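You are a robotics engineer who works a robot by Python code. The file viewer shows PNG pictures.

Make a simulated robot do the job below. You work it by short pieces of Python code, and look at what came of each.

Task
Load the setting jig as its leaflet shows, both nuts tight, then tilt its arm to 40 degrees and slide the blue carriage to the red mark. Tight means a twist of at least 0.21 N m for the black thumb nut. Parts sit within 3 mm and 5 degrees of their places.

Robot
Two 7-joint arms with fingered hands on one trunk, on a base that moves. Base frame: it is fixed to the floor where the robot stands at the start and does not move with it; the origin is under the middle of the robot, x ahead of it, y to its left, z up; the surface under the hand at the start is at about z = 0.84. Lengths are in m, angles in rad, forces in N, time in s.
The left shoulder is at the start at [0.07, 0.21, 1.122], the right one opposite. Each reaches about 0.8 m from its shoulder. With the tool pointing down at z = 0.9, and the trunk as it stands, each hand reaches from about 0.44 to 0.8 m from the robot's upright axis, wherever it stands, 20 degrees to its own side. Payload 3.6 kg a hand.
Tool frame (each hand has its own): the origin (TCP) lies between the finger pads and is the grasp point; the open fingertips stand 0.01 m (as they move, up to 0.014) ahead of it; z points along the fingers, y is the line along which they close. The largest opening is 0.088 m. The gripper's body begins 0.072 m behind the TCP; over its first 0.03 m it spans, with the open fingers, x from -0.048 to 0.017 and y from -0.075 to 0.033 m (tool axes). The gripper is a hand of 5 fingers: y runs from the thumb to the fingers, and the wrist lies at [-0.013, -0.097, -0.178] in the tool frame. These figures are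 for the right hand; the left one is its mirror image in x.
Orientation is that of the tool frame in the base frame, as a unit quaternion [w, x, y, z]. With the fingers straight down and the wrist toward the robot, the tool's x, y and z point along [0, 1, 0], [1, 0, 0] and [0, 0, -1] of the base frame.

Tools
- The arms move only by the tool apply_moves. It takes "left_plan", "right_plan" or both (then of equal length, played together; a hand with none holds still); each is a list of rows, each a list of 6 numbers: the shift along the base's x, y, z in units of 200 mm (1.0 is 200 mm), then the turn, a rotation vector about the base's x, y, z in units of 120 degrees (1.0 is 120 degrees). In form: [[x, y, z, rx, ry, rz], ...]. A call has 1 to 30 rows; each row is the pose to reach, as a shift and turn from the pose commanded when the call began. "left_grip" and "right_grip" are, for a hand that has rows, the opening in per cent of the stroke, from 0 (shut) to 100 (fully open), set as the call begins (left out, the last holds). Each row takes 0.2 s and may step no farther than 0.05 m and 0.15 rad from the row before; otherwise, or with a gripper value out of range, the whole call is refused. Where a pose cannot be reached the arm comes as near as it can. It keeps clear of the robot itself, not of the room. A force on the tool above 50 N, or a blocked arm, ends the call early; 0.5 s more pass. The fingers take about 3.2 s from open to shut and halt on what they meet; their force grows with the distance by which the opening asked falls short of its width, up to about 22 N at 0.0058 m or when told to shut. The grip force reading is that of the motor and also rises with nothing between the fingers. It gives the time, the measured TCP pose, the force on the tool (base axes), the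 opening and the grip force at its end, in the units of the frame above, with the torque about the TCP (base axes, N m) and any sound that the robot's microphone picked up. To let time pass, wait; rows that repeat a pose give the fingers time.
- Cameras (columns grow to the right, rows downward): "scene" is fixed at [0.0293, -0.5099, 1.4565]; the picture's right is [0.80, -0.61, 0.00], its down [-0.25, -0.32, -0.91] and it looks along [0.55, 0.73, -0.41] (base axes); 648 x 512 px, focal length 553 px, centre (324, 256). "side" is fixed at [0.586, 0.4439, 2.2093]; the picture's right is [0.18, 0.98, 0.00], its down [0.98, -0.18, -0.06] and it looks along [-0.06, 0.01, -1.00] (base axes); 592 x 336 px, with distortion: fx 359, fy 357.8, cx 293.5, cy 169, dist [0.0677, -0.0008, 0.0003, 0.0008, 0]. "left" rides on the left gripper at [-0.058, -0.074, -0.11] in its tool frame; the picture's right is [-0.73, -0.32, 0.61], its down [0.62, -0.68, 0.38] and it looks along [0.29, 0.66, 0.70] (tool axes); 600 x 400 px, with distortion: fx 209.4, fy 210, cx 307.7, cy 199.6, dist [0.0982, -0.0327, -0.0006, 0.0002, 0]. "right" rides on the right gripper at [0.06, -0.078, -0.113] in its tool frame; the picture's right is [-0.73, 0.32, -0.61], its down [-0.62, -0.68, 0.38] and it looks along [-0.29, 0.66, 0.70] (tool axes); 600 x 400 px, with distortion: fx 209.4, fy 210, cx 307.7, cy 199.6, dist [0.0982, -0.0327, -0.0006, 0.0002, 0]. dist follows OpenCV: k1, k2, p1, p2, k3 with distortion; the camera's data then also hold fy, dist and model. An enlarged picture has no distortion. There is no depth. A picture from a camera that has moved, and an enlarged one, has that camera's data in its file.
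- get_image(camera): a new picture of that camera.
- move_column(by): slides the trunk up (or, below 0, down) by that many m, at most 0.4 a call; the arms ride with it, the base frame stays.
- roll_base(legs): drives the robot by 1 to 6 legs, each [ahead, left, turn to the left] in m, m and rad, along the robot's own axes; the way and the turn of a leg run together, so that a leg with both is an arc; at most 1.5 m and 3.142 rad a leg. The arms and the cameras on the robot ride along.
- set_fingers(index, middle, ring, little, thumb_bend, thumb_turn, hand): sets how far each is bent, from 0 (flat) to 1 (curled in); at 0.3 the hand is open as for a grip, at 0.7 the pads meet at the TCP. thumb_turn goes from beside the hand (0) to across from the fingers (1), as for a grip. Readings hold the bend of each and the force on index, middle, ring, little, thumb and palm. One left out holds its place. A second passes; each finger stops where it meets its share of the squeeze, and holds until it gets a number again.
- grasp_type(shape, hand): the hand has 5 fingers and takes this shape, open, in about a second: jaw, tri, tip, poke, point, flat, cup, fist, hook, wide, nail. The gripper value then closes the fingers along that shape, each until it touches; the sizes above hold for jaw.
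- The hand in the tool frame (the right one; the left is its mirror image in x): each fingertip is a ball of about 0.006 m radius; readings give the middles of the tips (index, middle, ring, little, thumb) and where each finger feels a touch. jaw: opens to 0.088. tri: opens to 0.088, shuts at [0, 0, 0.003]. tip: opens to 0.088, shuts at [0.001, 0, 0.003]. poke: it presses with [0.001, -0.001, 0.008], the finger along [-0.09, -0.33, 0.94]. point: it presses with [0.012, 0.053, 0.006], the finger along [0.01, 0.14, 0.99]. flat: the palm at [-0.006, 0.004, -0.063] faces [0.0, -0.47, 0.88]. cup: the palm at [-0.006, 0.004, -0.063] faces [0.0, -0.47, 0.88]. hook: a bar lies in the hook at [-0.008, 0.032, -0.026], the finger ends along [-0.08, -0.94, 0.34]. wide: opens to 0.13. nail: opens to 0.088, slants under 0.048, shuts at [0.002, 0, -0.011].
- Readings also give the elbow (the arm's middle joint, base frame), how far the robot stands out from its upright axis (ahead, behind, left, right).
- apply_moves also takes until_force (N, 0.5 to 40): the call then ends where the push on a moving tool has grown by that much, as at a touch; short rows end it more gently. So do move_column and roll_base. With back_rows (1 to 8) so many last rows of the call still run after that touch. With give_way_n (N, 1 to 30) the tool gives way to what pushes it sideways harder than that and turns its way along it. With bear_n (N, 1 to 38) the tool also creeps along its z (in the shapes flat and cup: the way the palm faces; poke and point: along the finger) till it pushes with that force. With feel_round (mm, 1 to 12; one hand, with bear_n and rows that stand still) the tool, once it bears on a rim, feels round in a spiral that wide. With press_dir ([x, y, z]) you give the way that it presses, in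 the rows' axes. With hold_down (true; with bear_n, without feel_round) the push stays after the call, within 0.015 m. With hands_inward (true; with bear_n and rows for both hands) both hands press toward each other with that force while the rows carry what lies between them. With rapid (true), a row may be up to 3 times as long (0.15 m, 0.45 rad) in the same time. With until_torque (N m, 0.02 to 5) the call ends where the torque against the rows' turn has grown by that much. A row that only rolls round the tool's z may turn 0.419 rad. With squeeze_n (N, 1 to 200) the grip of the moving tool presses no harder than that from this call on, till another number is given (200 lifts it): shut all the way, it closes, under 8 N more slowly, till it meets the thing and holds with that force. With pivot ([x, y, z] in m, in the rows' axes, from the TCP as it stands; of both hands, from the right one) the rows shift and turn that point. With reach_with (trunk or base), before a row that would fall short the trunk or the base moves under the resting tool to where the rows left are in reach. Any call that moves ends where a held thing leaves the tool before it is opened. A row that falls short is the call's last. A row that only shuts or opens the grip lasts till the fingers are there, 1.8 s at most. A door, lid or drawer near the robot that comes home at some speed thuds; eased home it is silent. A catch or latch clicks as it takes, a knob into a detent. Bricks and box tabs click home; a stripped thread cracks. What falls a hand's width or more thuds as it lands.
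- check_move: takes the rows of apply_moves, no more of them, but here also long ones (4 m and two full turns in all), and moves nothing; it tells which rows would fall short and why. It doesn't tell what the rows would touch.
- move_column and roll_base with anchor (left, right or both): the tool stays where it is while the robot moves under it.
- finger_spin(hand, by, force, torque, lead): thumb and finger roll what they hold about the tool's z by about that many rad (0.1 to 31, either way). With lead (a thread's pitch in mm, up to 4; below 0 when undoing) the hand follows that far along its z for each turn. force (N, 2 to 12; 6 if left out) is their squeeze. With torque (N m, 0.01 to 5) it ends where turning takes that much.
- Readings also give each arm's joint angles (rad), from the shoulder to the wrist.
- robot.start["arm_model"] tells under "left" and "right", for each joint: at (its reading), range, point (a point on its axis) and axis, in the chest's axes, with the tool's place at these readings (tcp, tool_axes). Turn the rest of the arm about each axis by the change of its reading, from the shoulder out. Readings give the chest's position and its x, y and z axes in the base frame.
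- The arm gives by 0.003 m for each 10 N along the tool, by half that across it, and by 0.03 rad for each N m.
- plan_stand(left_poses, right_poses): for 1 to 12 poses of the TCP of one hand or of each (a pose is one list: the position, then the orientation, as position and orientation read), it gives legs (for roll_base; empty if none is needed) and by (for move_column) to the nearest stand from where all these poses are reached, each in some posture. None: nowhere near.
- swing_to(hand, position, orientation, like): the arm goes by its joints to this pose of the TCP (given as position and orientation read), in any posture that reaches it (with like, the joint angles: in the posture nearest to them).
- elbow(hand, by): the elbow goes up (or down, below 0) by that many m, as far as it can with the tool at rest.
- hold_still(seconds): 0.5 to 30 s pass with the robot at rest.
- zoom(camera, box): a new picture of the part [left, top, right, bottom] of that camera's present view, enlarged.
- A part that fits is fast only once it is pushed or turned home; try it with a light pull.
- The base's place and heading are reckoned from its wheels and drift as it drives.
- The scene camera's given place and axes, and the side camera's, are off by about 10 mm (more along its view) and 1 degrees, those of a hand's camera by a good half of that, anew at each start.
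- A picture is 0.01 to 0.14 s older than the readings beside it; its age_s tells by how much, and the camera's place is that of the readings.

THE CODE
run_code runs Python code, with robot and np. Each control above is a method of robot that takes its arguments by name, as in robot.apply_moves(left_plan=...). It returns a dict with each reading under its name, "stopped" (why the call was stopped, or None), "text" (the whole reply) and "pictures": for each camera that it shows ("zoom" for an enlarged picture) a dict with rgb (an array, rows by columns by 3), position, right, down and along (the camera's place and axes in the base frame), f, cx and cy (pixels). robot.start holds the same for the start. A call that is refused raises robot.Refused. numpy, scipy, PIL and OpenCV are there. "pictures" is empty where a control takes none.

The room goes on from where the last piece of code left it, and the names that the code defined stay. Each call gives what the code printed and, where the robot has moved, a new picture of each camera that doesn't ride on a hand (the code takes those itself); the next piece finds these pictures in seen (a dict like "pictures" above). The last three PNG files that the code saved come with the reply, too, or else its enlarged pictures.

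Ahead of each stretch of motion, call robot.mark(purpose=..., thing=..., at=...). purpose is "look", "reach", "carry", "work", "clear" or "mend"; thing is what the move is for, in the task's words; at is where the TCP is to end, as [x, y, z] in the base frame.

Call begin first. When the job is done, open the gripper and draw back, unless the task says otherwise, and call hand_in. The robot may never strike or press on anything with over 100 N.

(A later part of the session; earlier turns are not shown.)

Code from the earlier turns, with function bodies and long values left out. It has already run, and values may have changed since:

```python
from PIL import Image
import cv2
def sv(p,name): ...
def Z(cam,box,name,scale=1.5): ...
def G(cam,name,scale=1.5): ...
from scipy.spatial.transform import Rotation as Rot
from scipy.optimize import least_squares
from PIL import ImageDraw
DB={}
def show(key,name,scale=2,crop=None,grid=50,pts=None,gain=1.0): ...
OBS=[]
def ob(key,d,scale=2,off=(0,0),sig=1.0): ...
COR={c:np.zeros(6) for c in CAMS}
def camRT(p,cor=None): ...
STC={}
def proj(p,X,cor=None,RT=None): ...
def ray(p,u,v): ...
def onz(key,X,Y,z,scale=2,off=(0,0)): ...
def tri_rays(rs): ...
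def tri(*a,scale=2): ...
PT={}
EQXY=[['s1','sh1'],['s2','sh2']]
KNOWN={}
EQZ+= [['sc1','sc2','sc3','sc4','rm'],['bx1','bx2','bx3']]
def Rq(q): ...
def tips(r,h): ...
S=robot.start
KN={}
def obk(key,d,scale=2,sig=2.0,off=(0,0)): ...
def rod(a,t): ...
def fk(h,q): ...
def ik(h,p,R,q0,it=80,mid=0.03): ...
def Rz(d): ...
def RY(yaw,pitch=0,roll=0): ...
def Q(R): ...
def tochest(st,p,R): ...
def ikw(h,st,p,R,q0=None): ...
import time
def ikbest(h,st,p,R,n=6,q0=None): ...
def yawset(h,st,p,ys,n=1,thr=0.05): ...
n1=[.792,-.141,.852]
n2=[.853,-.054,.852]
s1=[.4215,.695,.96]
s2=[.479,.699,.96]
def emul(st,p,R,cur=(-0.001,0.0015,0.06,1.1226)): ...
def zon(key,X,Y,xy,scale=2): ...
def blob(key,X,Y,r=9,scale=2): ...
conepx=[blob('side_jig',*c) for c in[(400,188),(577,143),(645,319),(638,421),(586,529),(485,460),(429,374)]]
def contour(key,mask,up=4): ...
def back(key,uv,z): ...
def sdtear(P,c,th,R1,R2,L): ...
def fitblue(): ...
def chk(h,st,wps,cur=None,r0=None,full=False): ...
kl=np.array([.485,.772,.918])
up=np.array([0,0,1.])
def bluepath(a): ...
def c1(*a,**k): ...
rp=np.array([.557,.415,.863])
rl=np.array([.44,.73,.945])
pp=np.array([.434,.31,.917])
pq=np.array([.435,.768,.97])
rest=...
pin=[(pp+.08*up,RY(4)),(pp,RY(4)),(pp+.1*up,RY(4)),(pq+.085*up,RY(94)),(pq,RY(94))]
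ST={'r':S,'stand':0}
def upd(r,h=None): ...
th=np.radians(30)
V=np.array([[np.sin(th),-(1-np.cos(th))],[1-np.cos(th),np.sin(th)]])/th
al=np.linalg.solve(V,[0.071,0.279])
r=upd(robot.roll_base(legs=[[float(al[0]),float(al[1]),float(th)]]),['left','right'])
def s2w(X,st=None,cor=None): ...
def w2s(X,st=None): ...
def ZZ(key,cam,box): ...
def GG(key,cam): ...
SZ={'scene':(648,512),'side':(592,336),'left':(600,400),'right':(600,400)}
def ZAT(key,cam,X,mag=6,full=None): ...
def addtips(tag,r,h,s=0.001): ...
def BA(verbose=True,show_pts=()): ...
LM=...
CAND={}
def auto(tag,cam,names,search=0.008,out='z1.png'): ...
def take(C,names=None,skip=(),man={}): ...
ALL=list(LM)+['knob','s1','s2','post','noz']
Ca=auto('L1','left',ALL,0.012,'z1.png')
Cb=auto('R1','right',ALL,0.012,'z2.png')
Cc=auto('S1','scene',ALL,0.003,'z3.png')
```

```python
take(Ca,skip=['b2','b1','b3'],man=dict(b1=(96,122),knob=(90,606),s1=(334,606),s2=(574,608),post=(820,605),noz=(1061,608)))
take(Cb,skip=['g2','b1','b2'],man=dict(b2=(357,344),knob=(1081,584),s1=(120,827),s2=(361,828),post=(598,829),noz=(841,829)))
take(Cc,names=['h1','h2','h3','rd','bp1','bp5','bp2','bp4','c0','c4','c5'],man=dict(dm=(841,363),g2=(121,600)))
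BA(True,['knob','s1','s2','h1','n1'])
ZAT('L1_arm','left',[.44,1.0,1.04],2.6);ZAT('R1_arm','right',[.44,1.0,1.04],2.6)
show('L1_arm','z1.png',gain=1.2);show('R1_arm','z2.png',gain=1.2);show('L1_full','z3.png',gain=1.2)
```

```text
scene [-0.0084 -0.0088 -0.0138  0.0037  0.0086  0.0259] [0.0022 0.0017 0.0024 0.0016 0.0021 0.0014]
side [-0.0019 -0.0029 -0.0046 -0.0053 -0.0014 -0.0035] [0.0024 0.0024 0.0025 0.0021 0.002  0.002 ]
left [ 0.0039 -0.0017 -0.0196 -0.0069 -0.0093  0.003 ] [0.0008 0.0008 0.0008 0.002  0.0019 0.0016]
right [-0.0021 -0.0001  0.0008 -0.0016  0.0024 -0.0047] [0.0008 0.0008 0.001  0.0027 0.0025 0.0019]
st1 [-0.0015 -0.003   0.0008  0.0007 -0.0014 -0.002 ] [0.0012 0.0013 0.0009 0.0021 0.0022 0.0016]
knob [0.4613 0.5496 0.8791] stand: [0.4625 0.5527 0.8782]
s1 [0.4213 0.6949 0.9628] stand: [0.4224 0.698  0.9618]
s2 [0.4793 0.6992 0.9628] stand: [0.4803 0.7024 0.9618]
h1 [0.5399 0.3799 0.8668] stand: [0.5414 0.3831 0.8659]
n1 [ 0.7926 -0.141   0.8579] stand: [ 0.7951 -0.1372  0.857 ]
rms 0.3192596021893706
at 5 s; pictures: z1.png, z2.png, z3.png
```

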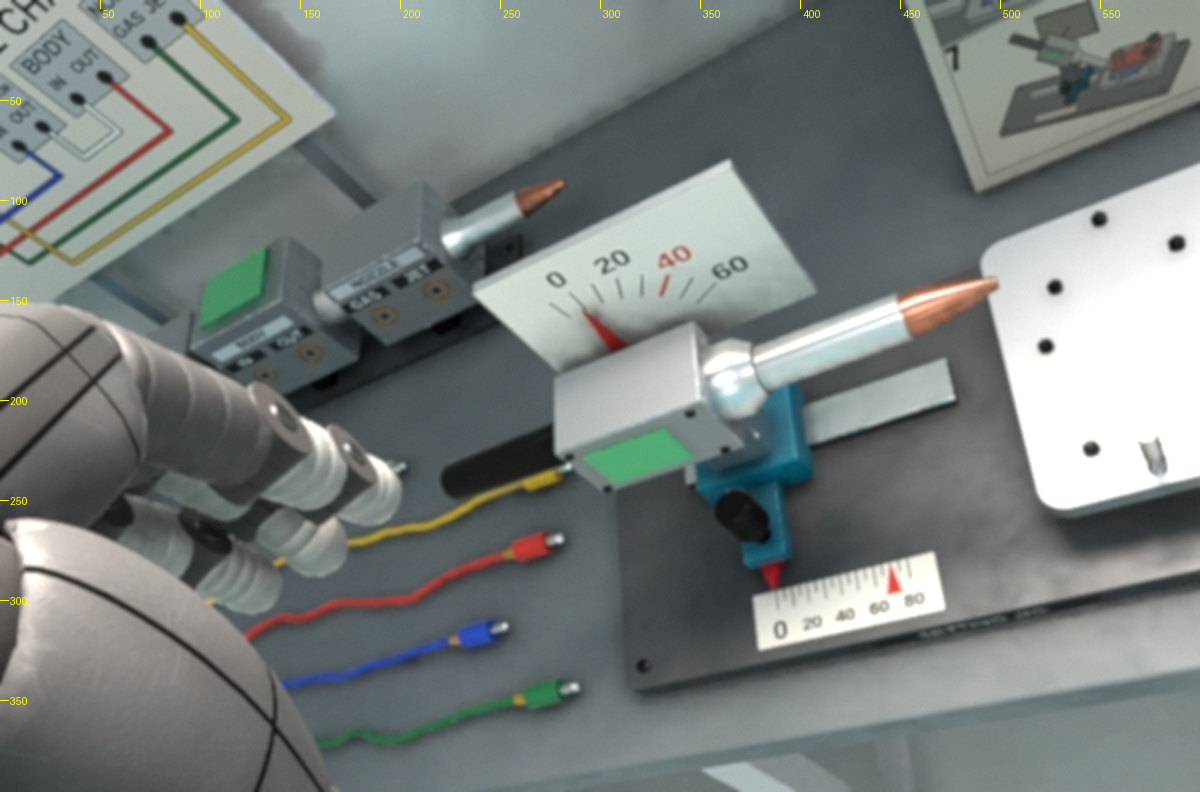

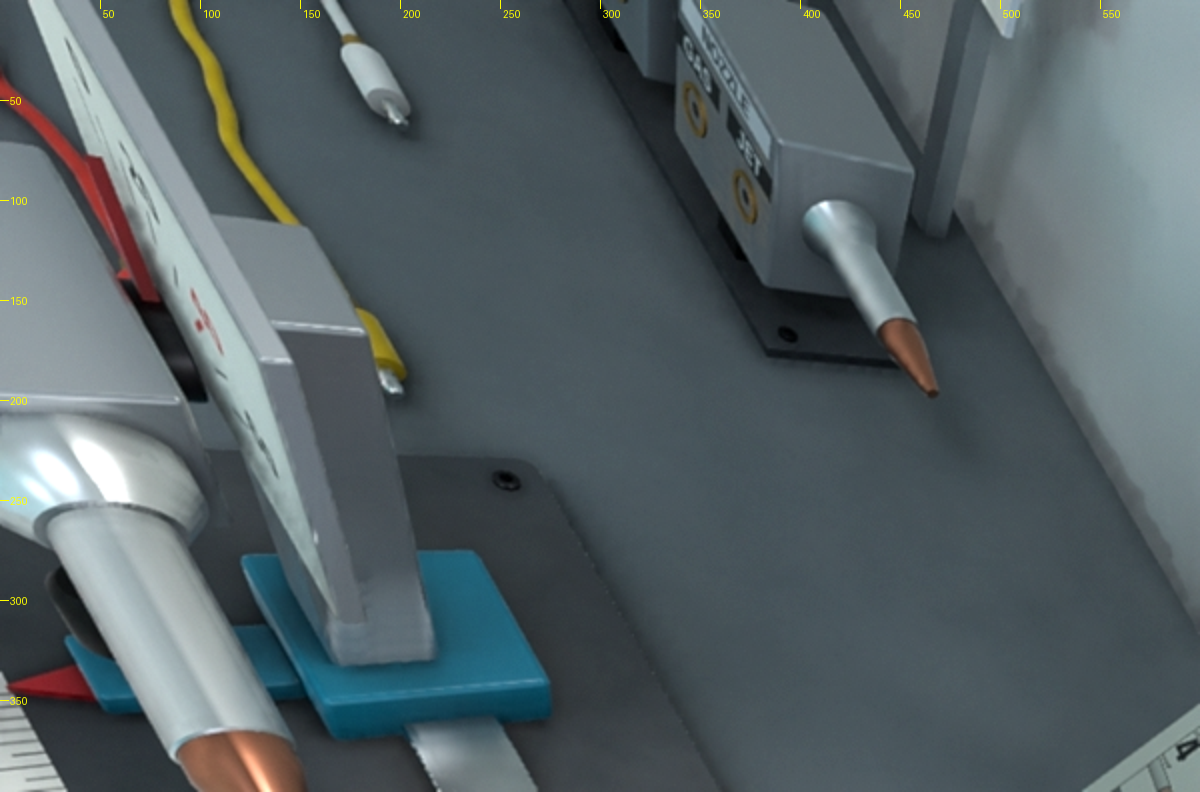

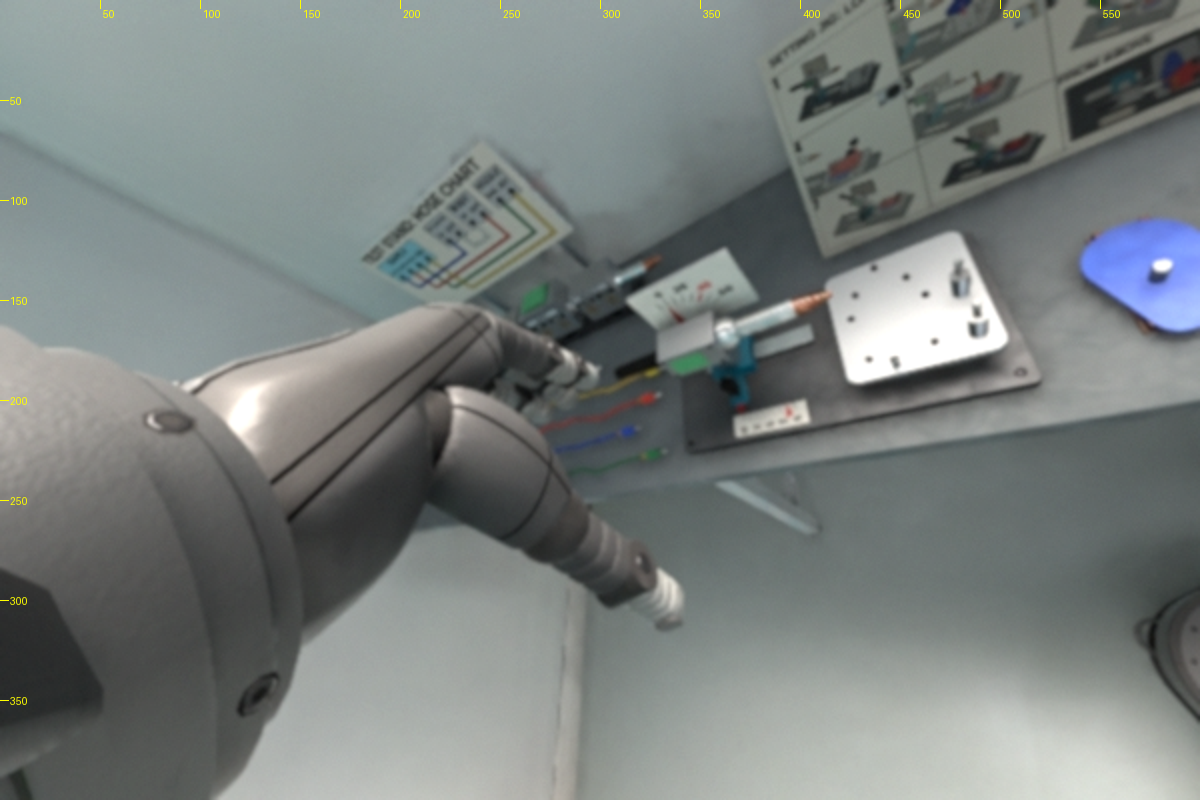

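```python
ZAT('L1_scale','left',[.45,0.97,1.07],6);ZAT('L1_handle','left',[.425,1.06,1.03],6);ZAT('L1_cknob','left',[.40,0.96,.88],6)
from scipy.interpolate import PchipInterpolator
def pose(h): r=ST['r']; return np.array(r[h+'_position']),Rq(r[h+'_orientation'])
def dense(h,wps,start=None):
    p0,Ra=start or pose(h);P=[p0]+[np.array(w[0],float) for w in wps];Rs=[Ra]
    for w in wps: Rs.append(Rs[-1] if w[1] is None else w[1])
    ang=[Rot.from_matrix(Rs[i+1]@Rs[i].T).as_rotvec() for i in range(len(wps))]
    seg=[max(np.linalg.norm(P[i+1]-P[i])/.05,np.linalg.norm(ang[i])/.15,1e-3) for i in range(len(wps))]
    s=np.r_[0,np.cumsum(seg)];f=PchipInterpolator(s,np.array(P));ss=np.linspace(0,s[-1],600);PP=f(ss);RR=[]
    for t in ss:
        i=min(np.searchsorted(s,t,side='right')-1,len(wps)-1);RR.append(Rot.from_rotvec(ang[i]*(t-s[i])/seg[i]).as_matrix()@Rs[i])
    RR=Rot.from_matrix(np.array(RR));d=np.maximum(np.linalg.norm(np.diff(PP,axis=0),axis=1)/.05,(RR[1:]*RR[:-1].inv()).magnitude()/.15)
    return p0,Ra,PP,RR,np.r_[0,np.cumsum(d)]
def prof(n):
    w=np.ones(n)
    if n>=3: w[0]=.6;w[-1]=.5
    if n>=6: w[-2]=.8
    return w
def nrows(D,speed):
    n=1
    while prof(n).sum()*speed<D[4][-1]: n+=1
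    return n
def mkrows(D,n):
    p0,Ra,PP,RR,c=D;w=np.cumsum(prof(n));w=w/w[-1]*c[-1];rows=[]
    for k,t in enumerate(w):
        i=len(c)-1 if k==n-1 else min(np.searchsorted(c,t),len(c)-1)
        rows.append((PP[i],RR[i].as_matrix()))
    return rows
def rel(rows,p0,Ra):
    out=[];prev=np.zeros(3)
    for p,R in rows:
        v=Rot.from_matrix(R@Ra.T).as_rotvec();a=np.linalg.norm(v)
        if a>2 and v@prev<0: v=v/a*(a-2*np.pi)
        prev=v;out.append([float(x) for x in np.r_[(p-p0)/.2,v/np.radians(120)]])
    return out
def go(left=None,right=None,speed=0.9,check=False,hold=0,nmin=1,**kw):
    W={h:w for h,w in(('left',left),('right',right)) if w is not None};D={h:dense(h,w) for h,w in W.items()}
    n=max(max(nrows(d,speed) for d in D.values()),nmin);A={h:mkrows(d,n) for h,d in D.items()}
    for h in A: A[h]+=[A[h][-1]]*hold
    n+=hold
    if check:
        idx=np.unique(np.linspace(0,n-1,min(n,30)).round().astype(int))
        r=robot.check_move(**{h+'_plan':rel([A[h][i] for i in idx],*D[h][:2]) for h in A});print(n,'rows:',r['text'].split('\n')[0]);return 'every row' in r['text']
    base={h:D[h][:2] for h in A}
    for k in range(0,n,30):
        r=upd(robot.apply_moves(**{h+'_plan':rel(A[h][k:k+30],*base[h]) for h in A},**kw),list(A))
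        if r['stopped']: break
        base={h:A[h][min(k+29,n-1)] for h in A}
    return r
K=w2s(PT['knob']);N1=w2s(PT['n1'])
wl=[([.30,.70,1.2],RY(-30)),(K+[-.01,.01,.13],RY(-88)),(K+.045*up,RY(-90))]
wr=[([.66,.3,1.27],RY(10)),([.72,.02,1.15],RY(-10)),([.74,-.07,1.02],RY(-20))]
ok=go(wl,wr,check=True)
if ok:
    robot.mark(purpose='reach',thing='blue plate',at=[float(a) for a in K-.007*up])
    r=upd(robot.grasp_type(shape='tri',hand='left'));print(r['left_fingertips'],r['left_bend'])
    r=go(wl,wr,left_grip=42);print(r['text'])
```

```text
19 rows: right hand would fall short: row 12, 13, 14 (row 12: joint 3, 6 at its end (1 is at the shoulder); short by 0.006 m and 0.0 rad; another posture of the arm reaches the last pose; with reach_with the robot looks for a place from which the rows are in reach)
at 5 s; pictures: scene, side, 206_zoom.png, 208_zoom.png, 210_zoom.png
```

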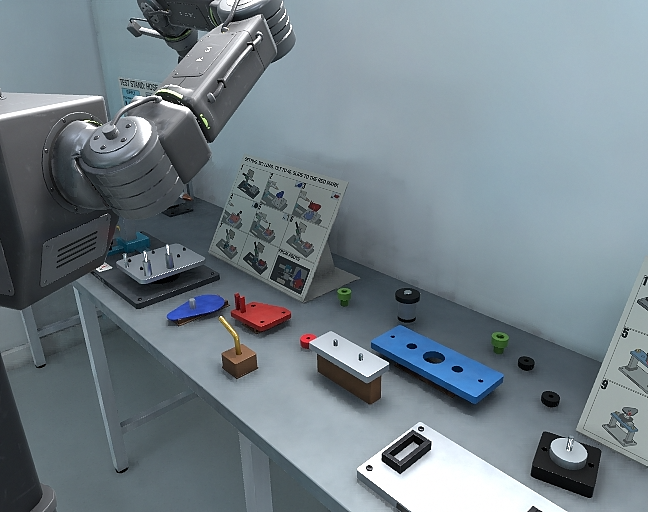

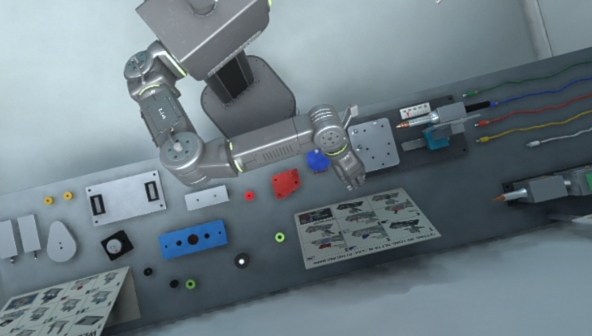

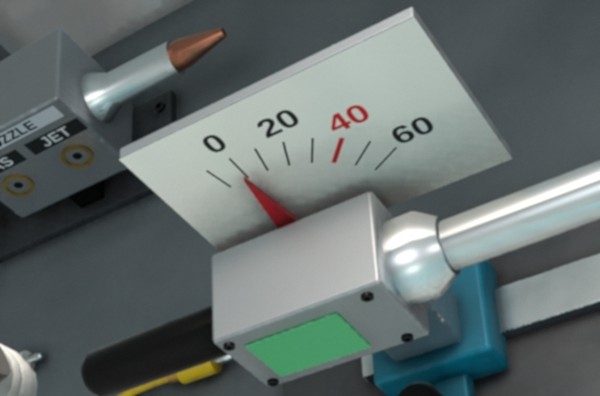

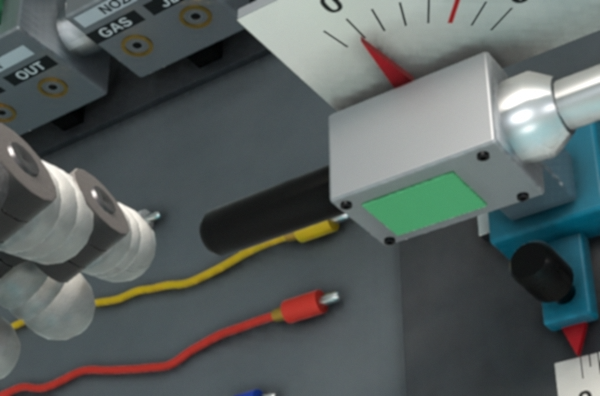

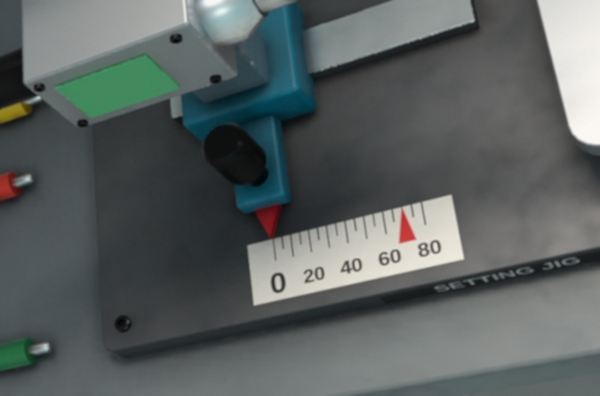

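```python
wr=[([.68,.36,1.23],RY(15)),([.76,.10,1.10],RY(-3)),([.76,-.07,1.02],RY(-20))]
ok=go(wl,wr,check=True)
if ok:
    robot.mark(purpose='reach',thing='blue plate',at=[float(a) for a in K-.007*up])
    r=upd(robot.grasp_type(shape='tri',hand='left'));print(r['left_fingertips'],r['left_bend'])
    r=go(wl,wr,left_grip=42);print(r['text'])
    GG('L2','left');show('L2','z1.png',gain=1.2)
    ZAT('S2k','scene',PT['knob']+.03*up,4);show('S2k','z2.png',1.5,pts={a:proj('S2k',s2w(t))-.5 for a,t in zip('IMRLT',tips(r,'left'))})
    Ca=auto('L2','left',ALL,0.006,'z3.png')
```

```text
19 rows: every row is in reach
t 6.3 stopped None
[[-0.0074, 0.0495, 0.0018], [0.0065, 0.0502, 0.0035], [0.0209, -0.0065, -0.0441], [0.0299, -0.0077, -0.0459], [0.0002, -0.0499, 0.0002]] [0.31, 0.3, 0.93, 0.92, 0.3, 0.97]
t 11.6 stopped None
  left [0.465, 0.5501, 0.9254] yaw -90.0 z [-0.004  0.004 -1.   ] F [-1.0, 0.5, 0.1] T [-0.02, 0.0, 0.02] gap 0.0374 ff 0.2 [0.0, 0.1, 0.1, 0.0, 0.1, 0.0]
  right [0.7585, -0.0706, 1.0219] yaw -20.2 z [ 0.003 -0.    -1.   ] F [1.0, -0.5, 0.2] T [0.0, -0.03, 0.01] gap 0.0876 ff 0.0 [0.0, 0.0, 0.0, 0.1, 0.1, 0.0]
  [("left joints allow a turn about the tool's z of", [0.873, -2.094]), ("right joints allow a turn about the tool's z of", [1.222, -0.349])]
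time: 11.6
left_position: [0.465, 0.5501, 0.9254]
left_orientation: [-0.002, 1.0, 0.0, -0.002]
left_contact_force: [-1.0, 0.5, 0.1]
left_wrist_torque: [-0.02, 0.0, 0.02]
left_finger_gap: 0.0374
left_finger_force: 0.2
left_shape: tri
left_bend: [0.54, 0.54, 0.95, 0.96, 0.52, 1.0]
left_finger forces: [0.0, 0.1, 0.1, 0.0, 0.1, 0.0]
left_fingertips: [[-0.0069, 0.0246, 0.0033], [0.0073, 0.0233, 0.0033], [0.02, -0.0065, -0.0472], [0.0308, -0.0064, -0.0506], [-0.0005, -0.0253, 0.0025]]
left_joint angles: [1.112, 0.438, -1.48, 1.292, 1.85, -1.192, -1.422]
left_elbow: [0.1986, 0.717, 1.1775]
right_position: [0.7585, -0.0706, 1.0219]
right_orientation: [0.001, 0.82, 0.572, 0.001]
right_contact_force: [1.0, -0.5, 0.2]
right_wrist_torque: [0.0, -0.03, 0.01]
right_finger_gap: 0.0876
right_finger_force: 0.0
right_shape: jaw
right_bend: [0.3, 0.3, 0.3, 0.3, 0.3, 0.97]
right_finger forces: [0.0, 0.0, 0.0, 0.1, 0.1, 0.0]
right_fingertips: [[0.0053, 0.0498, 0.0019], [-0.0089, 0.0496, 0.0029], [-0.0228, 0.0499, -0.0005], [-0.0362, 0.048, -0.0158], [-0.0007, -0.0501, 0.0004]]
right_joint angles: [1.967, 1.674, -2.243, 1.536, -2.175, 0.874, -2.1]
right_elbow: [0.3903, -0.1356, 1.2811]
left joints allow a turn about the tool's z of: [0.873, -2.094]
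right joints allow a turn about the tool's z of: [1.222, -0.349]
trunk travel left (down, up): [-0.838, 0.102]
robot x, y, heading: [0.0745, 0.2773, 0.531]
stands out: [0.594, 0.267, 0.382, 0.718]
chest position: [0.0745, 0.2779, 1.3023]
chest axes: [[0.8635, 0.5043, -0.0023], [-0.5043, 0.8635, 0.0014], [0.0027, -0.0001, 1.0]]
at 12 s; pictures: scene, side, z1.png, z2.png, z3.png
```

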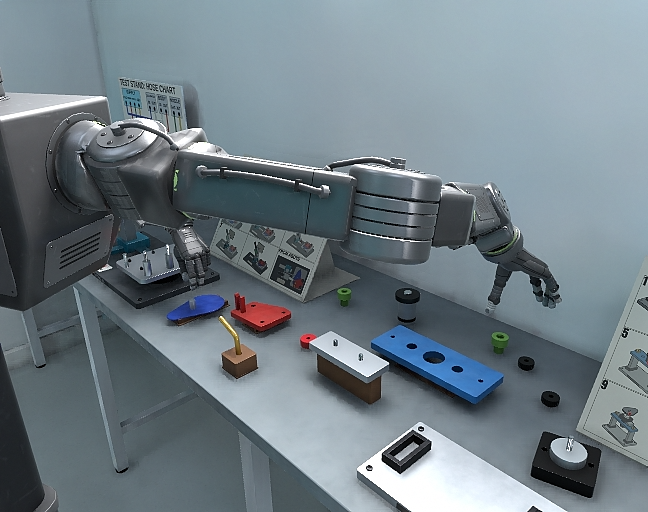

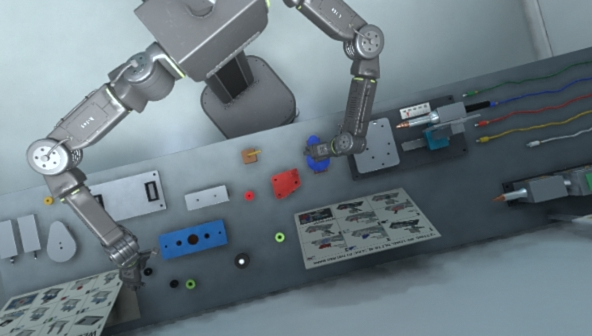

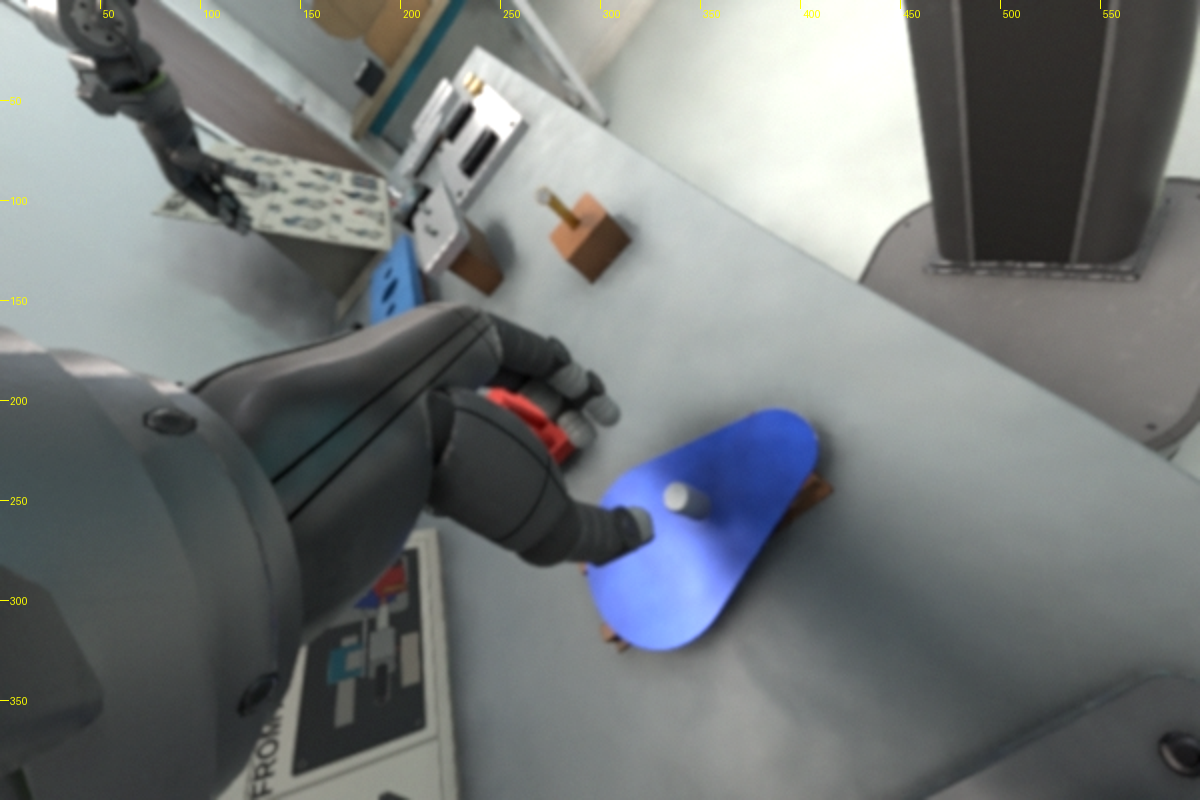

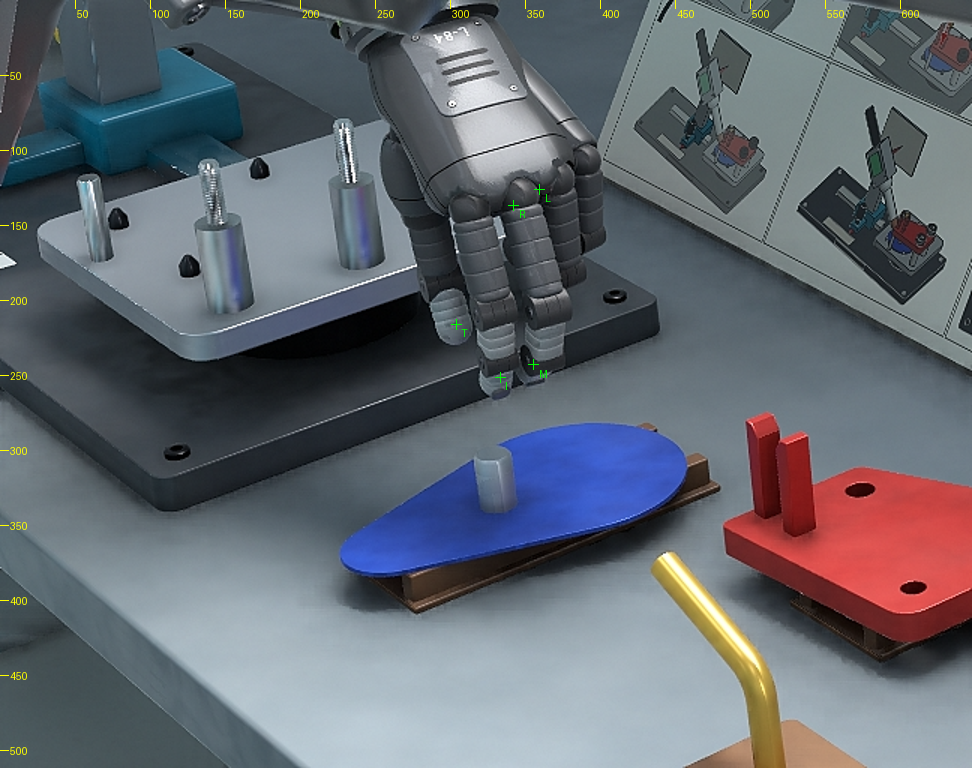

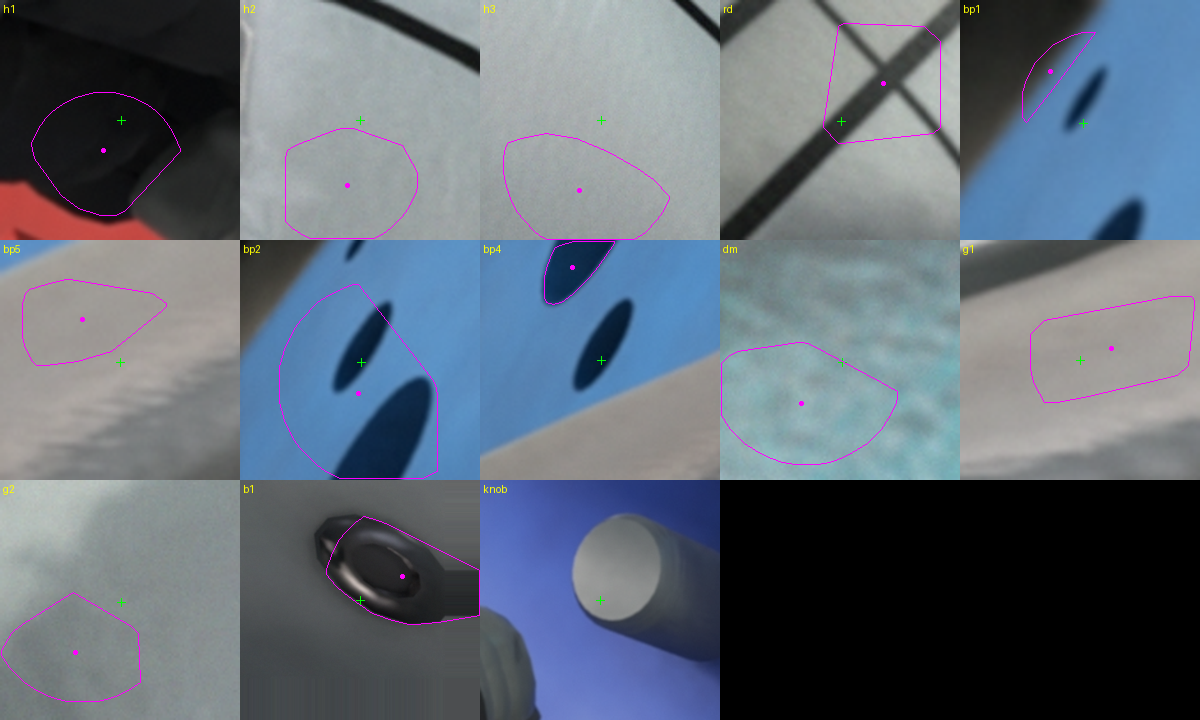

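```python
take(Ca,names=[],man=dict(bp1=(1086,99),bp2=(363,346),bp4=(603,344),knob=(617,567)))
addtips('l2',ST['r'],'left');addtips('r2',ST['r'],'right')
Cb=auto('R2','right',ALL+['n1','n2'],0.008,'z1.png')
def tipview(key,cam,h,mag=6,crop=110,sc=3):
    T=s2w(tips(ST['r'],h));c=(T[0]+T[4])/2;p=ZAT(key,cam,c,mag);u,v=proj(p,c);W,H=SZ[cam]
    l=int(min(max(u-crop,0),W-2*crop));t=int(min(max(v-crop,0),H-2*crop))
    show(key,'_t.png',sc,crop=(l,t,l+2*crop,t+2*crop),grid=0,pts={a:proj(key,x)-.5 for a,x in zip('IMRLT',T)},gain=1.2);p['off']=(l,t);p['sc']=sc
    im=Image.open('_t.png').copy();import os;os.remove('_t.png');return im
def hcat(ims,name):
    M=Image.new('RGB',(sum(i.width for i in ims),max(i.height for i in ims)));x=0
    for i in ims: M.paste(i,(x,0));x+=i.width
    M.save(name)
hcat([tipview('S2l','scene','left'),tipview('D2l','side','left')],'z2.png')
hcat([tipview('S2r','scene','right',2.5),tipview('D2r','side','right',4)],'z3.png')
```

```text
at 12 s; pictures: z1.png, z2.png, z3.png
```

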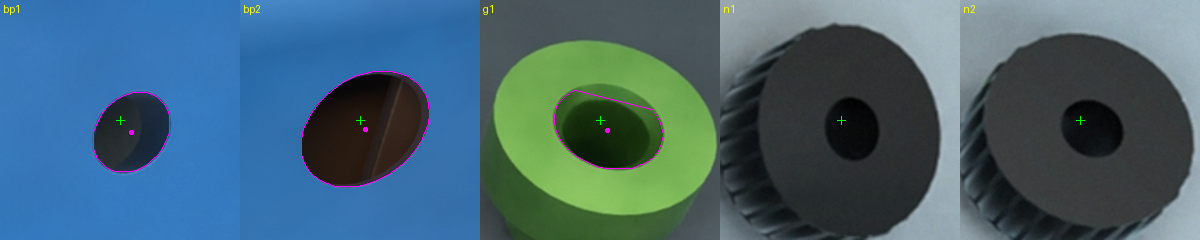

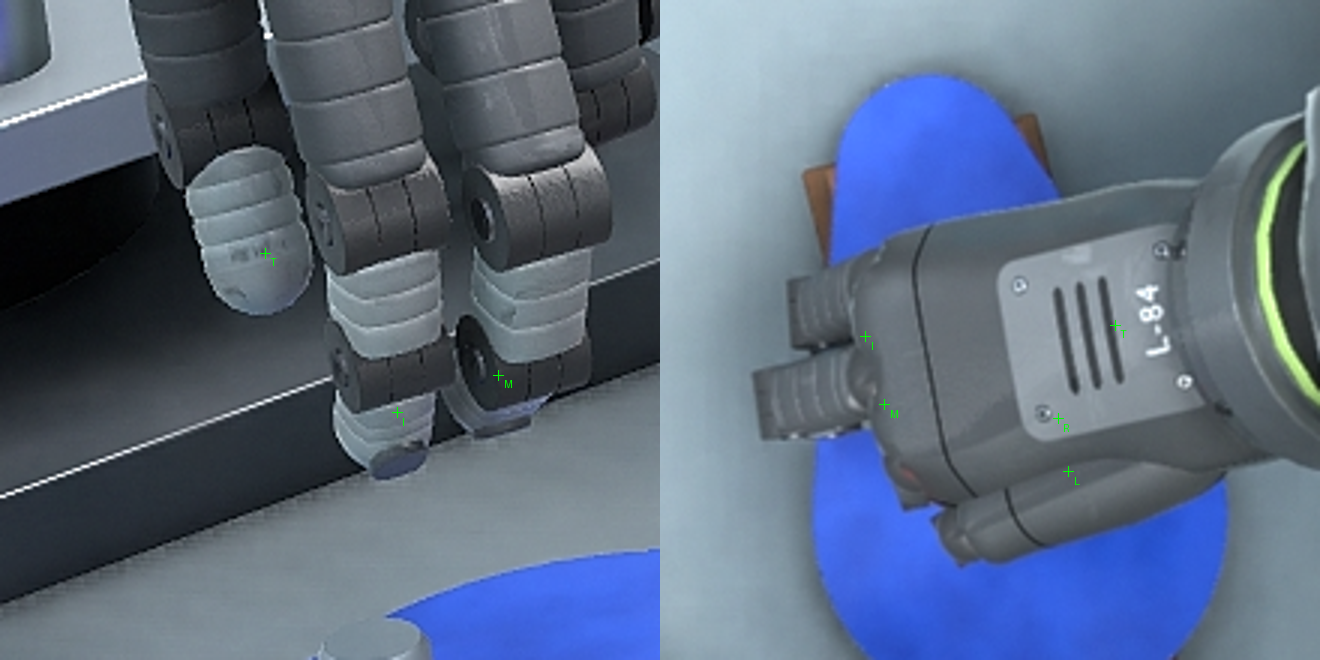

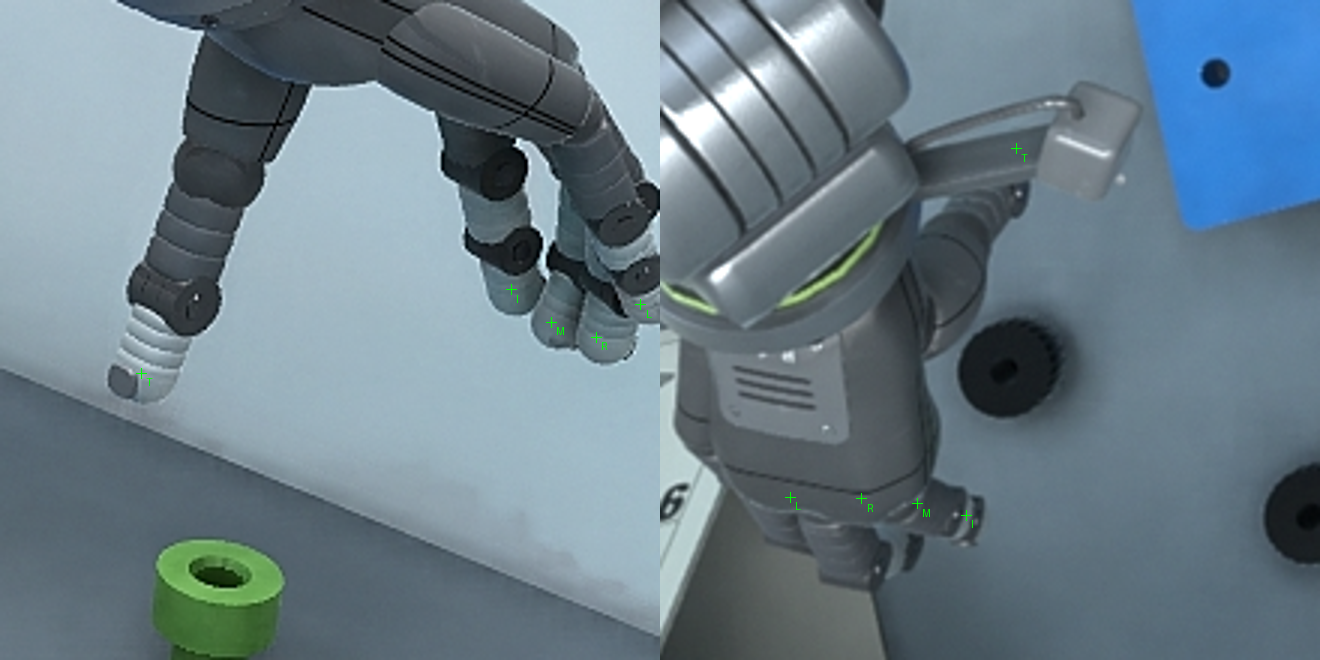

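```python
PG={}
def newpg(name,h,r=None,sig=(0.0008,0.002),stand=None):
    r=r or ST['r'];PG[name]=dict(c=np.array(r[h+'_position']),R=Rq(r[h+'_orientation']),sig=sig,stand=ST['stand'] if stand is None else stand);COR['pg'+name]=np.zeros(6);ST['pg'+h]=name
    for a,t in zip('IMRLT',tips(r,h)): KN[name+a]=(t,0.0007,PG[name]['stand'],name)
def pgT(name,X,R=None,cor=None):
    s=(cor or COR)['pg'+name];c=PG[name]['c'];Rg=Rot.from_rotvec(s[3:]).as_matrix();X=Rg@(X-c)+c+s[:3]
    return X if R is None else (X,Rg@R)
def camRT(p,cor=None):
    cor=cor or COR;c=cor[p['cam']]
    if '_R' not in p:
        U,_,Vt=np.linalg.svd(np.array([p['right'],p['down'],p['along']]).T);p['_R']=U@Vt
    R=p['_R'];T=np.array(p['position'])+R@c[:3]; R=R@Rot.from_rotvec(c[3:]).as_matrix()
    if p['cam'] in('left','right'):
        if p.get('pg'): T,R=pgT(p['pg'],T,R,cor)
        st=p.get('stand',0)
        if st: T=s2w(T,st,cor);R=Rot.from_rotvec(cor['st%d'%st][3:]).as_matrix()@R
    return R,T
def curpg(cam):
    g=ST.get('pg'+cam)
    return g if g and np.allclose(PG[g]['c'],ST['r'][cam+'_position'],atol=1e-6) else None
def ZZ(key,cam,box):
    r=robot.zoom(camera=cam,box=[int(round(b)) for b in box]); p=dict(r['pictures']['zoom']); p['cam']=cam; p['stand']=ST['stand'];p['pg']=curpg(cam); DB[key]=p; return p
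def GG(key,cam):
    r=robot.get_image(camera=cam); p=dict(r['pictures'][cam]); p['cam']=cam; p['stand']=ST['stand'];p['pg']=curpg(cam); DB[key]=p; return p
def truepose(h):
    g=curpg(h);p,R=pose(h)
    if g: p,R=pgT(g,p,R)
    return s2w(p),Rot.from_rotvec(COR['st%d'%ST['stand']][3:]).as_matrix()@R
r1=dict(left_position=[0.1515,0.8457,1.3511],left_orientation=[0.001,0.497,0.868,-0.001],right_position=[0.5496,0.5883,1.3153],right_orientation=[0.0,0.497,0.868,-0.002],left_fingertips=S['left_fingertips'],right_fingertips=S['right_fingertips'])
newpg('l0','left',S,stand=0);newpg('r0','right',S,stand=0);newpg('l1','left',r1,(0.002,0.003));newpg('r1','right',r1,(0.002,0.003));newpg('l2','left');newpg('r2','right')
for k,p in DB.items():
    if k[:2] in('L0','R0','L1','R1','L2','R2'): p['pg']=k[:2].lower()
for n in KNOWN: KNOWN[n]=KN[n]
def BA(verbose=True,show_pts=()):
    cnt={}
    for o in OBS: cnt[o[1]]=cnt.get(o[1],0)+1
    names=[n for n in cnt if cnt[n]>=2 or n in KNOWN]
    obs=[o for o in OBS if o[1] in names]
    X0=[PT[n] if n in PT else s2w(KNOWN[n][0],KNOWN[n][2]) if n in KNOWN else tri_rays([ray(o[0],o[2],o[3]) for o in obs if o[1]==n])[0] for n in names]
    cs=list(COR.keys()); nc=len(cs); ix={n:i for i,n in enumerate(names)}
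    x0=np.concatenate([COR[c] for c in cs]+X0)
    vk=lambda k:(DB[k]['cam'],tuple(DB[k]['position']),tuple(DB[k]['along']),(DB[k].get('stand',0),DB[k].get('pg')) if DB[k]['cam'] in('left','right') else 0)
    views={}
    for o in obs: views.setdefault(vk(o[0]),o[0])
    vl=list(views); vi=np.array([vl.index(vk(o[0])) for o in obs]); pi=np.array([ix[o[1]] for o in obs])
    xy=[];sg=[]
    for k,n,u,v,s in obs:
        p=DB[k];R,T=camRT(p);d=R.T@ray(p,u,v)[1];xy.append(d[:2]/d[2]);dist=np.linalg.norm(X0[ix[n]]-T)
        sg.append(np.hypot(0.6*s/p['f'],0.00025/dist))
    xy=np.array(xy);sg=np.array(sg)
    SG=np.concatenate([np.array([.02,.02,.001,.002,.002,.03]) if c.startswith('st') else np.repeat(PG[c[2:]]['sig'],3) if c.startswith('pg') else np.array([.007,.007,.02,.012,.012,.012])*(1 if c in('scene','side') else .55) for c in cs])
    def un(x): return {c:x[6*i:6*i+6] for i,c in enumerate(cs)},x[6*nc:].reshape(-1,3)
    def res(x):
        cor,P=un(x); RT=[camRT(DB[views[v]],cor) for v in vl];Rs=np.array([a for a,b in RT]);Ts=np.array([b for a,b in RT])
        q=np.einsum('ni,nij->nj',P[pi]-Ts[vi],Rs[vi]); r=list(((q[:,:2]/q[:,2:]-xy)/sg[:,None]).ravel())+list(x[:6*nc]/SG)
        for g in EQZ:
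            g=[ix[n] for n in g if n in ix]
            for n in g[1:]: r.append((P[n][2]-P[g[0]][2])/0.0003)
        for g in EQXY:
            g=[ix[n] for n in g if n in ix]
            for n in g[1:]: r+=list((P[n][:2]-P[g[0]][:2])/0.0002)
        for n,(X,s,st,g) in KNOWN.items():
            if n in ix: r+=list((P[ix[n]]-s2w(pgT(g,X,None,cor),st,cor))/s)
        return np.array(r)
    s=least_squares(res,x0,x_scale=0.001,loss='soft_l1',f_scale=2,max_nfev=8,ftol=1e-4)
    cor,P=un(s.x); COR.update({c:v.copy() for c,v in cor.items()}); PT.update({n:P[i].copy() for n,i in ix.items()})
    C=np.linalg.inv(s.jac.T@s.jac); sd=np.sqrt(np.diag(C))
    if verbose:
        for i,c in enumerate(cs):
            if verbose>1 or c in('left','right') or c.startswith('st') or i>=nc-3: print(c,COR[c],sd[6*i:6*i+6])
        for n in show_pts: print(n,PT[n],'stand:',w2s(PT[n]))
        r=res(s.x); print('rms',np.sqrt(np.mean(r[:2*len(obs)]**2)))
        for i,o in enumerate(obs):
            if np.abs(r[2*i:2*i+2]).max()>2.5: print('  big',o[0],o[1],r[2*i:2*i+2])
take(Cb,names=['bp1','bp2'],man=dict(g1=(608,126),n1=(852,128),n2=(1092,128)))
def obt(key,d,dx=0,sig=2): obk(key,{n:(X-dx,Y) for n,(X,Y) in d.items()},DB[key]['sc'],sig,DB[key]['off'])
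obt('S2l',dict(l2T=(258,262),l2I=(383,422),l2M=(497,385)))
obt('S2r',dict(r2T=(147,372),r2I=(513,286),r2M=(559,321),r2R=(606,334)))
t=time.time();BA(2,['knob','s1','s2','n1','n2']);print(time.time()-t)
p,R=truepose('left');print(p,PT['knob']-p,R)
```

```text
scene [-0.0085 -0.0088 -0.0136  0.0037  0.0086  0.0261] [0.0021 0.0015 0.0016 0.0014 0.002  0.0013]
side [-0.0019 -0.0029 -0.0046 -0.0053 -0.0014 -0.0033] [0.0023 0.0023 0.0017 0.0019 0.0018 0.0019]
left [ 0.0034 -0.0007 -0.0197 -0.0065 -0.009   0.0032] [0.0006 0.0007 0.0007 0.002  0.0017 0.0018]
right [-0.0028 -0.0004  0.0006 -0.002   0.0024 -0.0051] [0.0007 0.0007 0.0007 0.0025 0.0024 0.002 ]
st1 [-0.0007 -0.0027  0.0004  0.001  -0.0016 -0.0022] [0.001  0.0011 0.0007 0.0013 0.0016 0.0018]
pgl0 [ 0.0003 -0.0005 -0.     -0.0001 -0.0003  0.0001] [0.0007 0.0007 0.0006 0.0017 0.0016 0.0016]
pgr0 [-0.     -0.0005  0.0002 -0.0006 -0.     -0.    ] [0.0007 0.0007 0.0007 0.0017 0.0018 0.0017]
pgl1 [ 0.0001 -0.0006 -0.0002 -0.0001 -0.0002 -0.0004] [0.0014 0.0014 0.0012 0.0021 0.0022 0.0019]
pgr1 [-0.0003 -0.0003  0.0003 -0.0005  0.0001  0.    ] [0.0011 0.0011 0.0009 0.0022 0.0023 0.0018]
pgl2 [ 0.0004  0.0004 -0.0001  0.0002 -0.     -0.0003] [0.0007 0.0007 0.0006 0.0017 0.0019 0.0015]
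pgr2 [ 0.0002  0.0004 -0.0001  0.0003 -0.0001 -0.0001] [0.0008 0.0008 0.0007 0.0019 0.0019 0.0016]
knob [0.4609 0.5495 0.8792] stand: [0.4613 0.5522 0.8785]
s1 [0.4212 0.695  0.9629] stand: [0.4214 0.6977 0.9621]
s2 [0.4793 0.6992 0.9629] stand: [0.4794 0.7021 0.9621]
n1 [ 0.7924 -0.1409  0.858 ] stand: [ 0.7943 -0.1375  0.8575]
n2 [ 0.8533 -0.054   0.858 ] stand: [ 0.855  -0.0504  0.8573]
rms 0.5962553722607613
  big L2_bp4 bp4 [0.1857 2.6675]
  big L2_knob knob [-3.2383  5.03  ]
0.5319271087646484
[0.465  0.5477 0.926 ] [-0.004   0.0018 -0.0468] [[ 1.     -0.0025 -0.0023]
 [-0.0025 -1.      0.0053]
 [-0.0024 -0.0053 -1.    ]]
at 12 s; pictures: none, as the robot has not moved
```

```python
def tear(c,th,z,n=90):
    R1,R2,L=0.044,0.02,0.076;a0=np.arccos((R1-R2)/L);P=[]
    for a in np.linspace(a0,2*np.pi-a0,n//2): P.append([R1*np.cos(a),R1*np.sin(a)])
    for a in np.linspace(-a0,a0,n//5): P.append([L+R2*np.cos(a),R2*np.sin(a)])
    for s_ in(1,-1):
        for t in np.linspace(0,1,n//6): P.append([(1-t)*R1*np.cos(a0)+t*(L+R2*np.cos(a0)),s_*((1-t)*R1+t*R2)*np.sin(a0)])
    P=np.c_[np.array(P),np.zeros(len(P))];return P@Rz(np.degrees(th)).T+[c[0],c[1],z]
def circ(c,r,n=24): a=np.linspace(0,2*np.pi,n,endpoint=False);return np.array(c)+np.c_[r*np.cos(a),r*np.sin(a),0*a]
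bx,ny,kn,tgt,cones=fitblue()
ZZ('L2b','left',[260,180,430,335])
pts=np.vstack([tear(bx[:2],bx[2],0.8568),circ(PT['knob'],.0063)]+[circ(t,.0005,6) for t in s2w(tips(ST['r'],'left'))])
show('L2b','z1.png',pts=proj('L2b',pts)-.5,gain=1.3)
ZAT('L2c','left',PT['pinend'],6);show('L2c','z2.png',pts={'p':proj('L2c',PT['pinend'])-.5})
p,R=pose('left');print(R.T@(DB['L2b']['position']-p),R.T@DB['L2b']['along']);p0=np.array(S['left_position']);R0_=Rq(S['left_orientation']);print(R0_.T@(DB['L0_h']['position']-p0),R0_.T@DB['L0_h']['along'])
```

```text
blue [0.493  0.552  3.2145 0.044  0.0201 0.076 ] 184.1772835597337 rms 7.842295361830451e-05 zb 0.8569102630947141
nest [0.453  0.7699 0.0735 0.0046] 4.208643488986136 [ 0.      0.     -0.     -0.0001  0.0001 -0.0001 -0.    ] zn 0.9011553764536337
knob local [0.0321 0.0001 0.0222] target knob top [0.485  0.7723 0.9254]
[-0.0625 -0.0746 -0.1082] [0.2912 0.6574 0.695 ]
[-0.057  -0.0763 -0.1086] [0.288  0.6574 0.6963]
at 12 s; pictures: z1.png, z2.png
```

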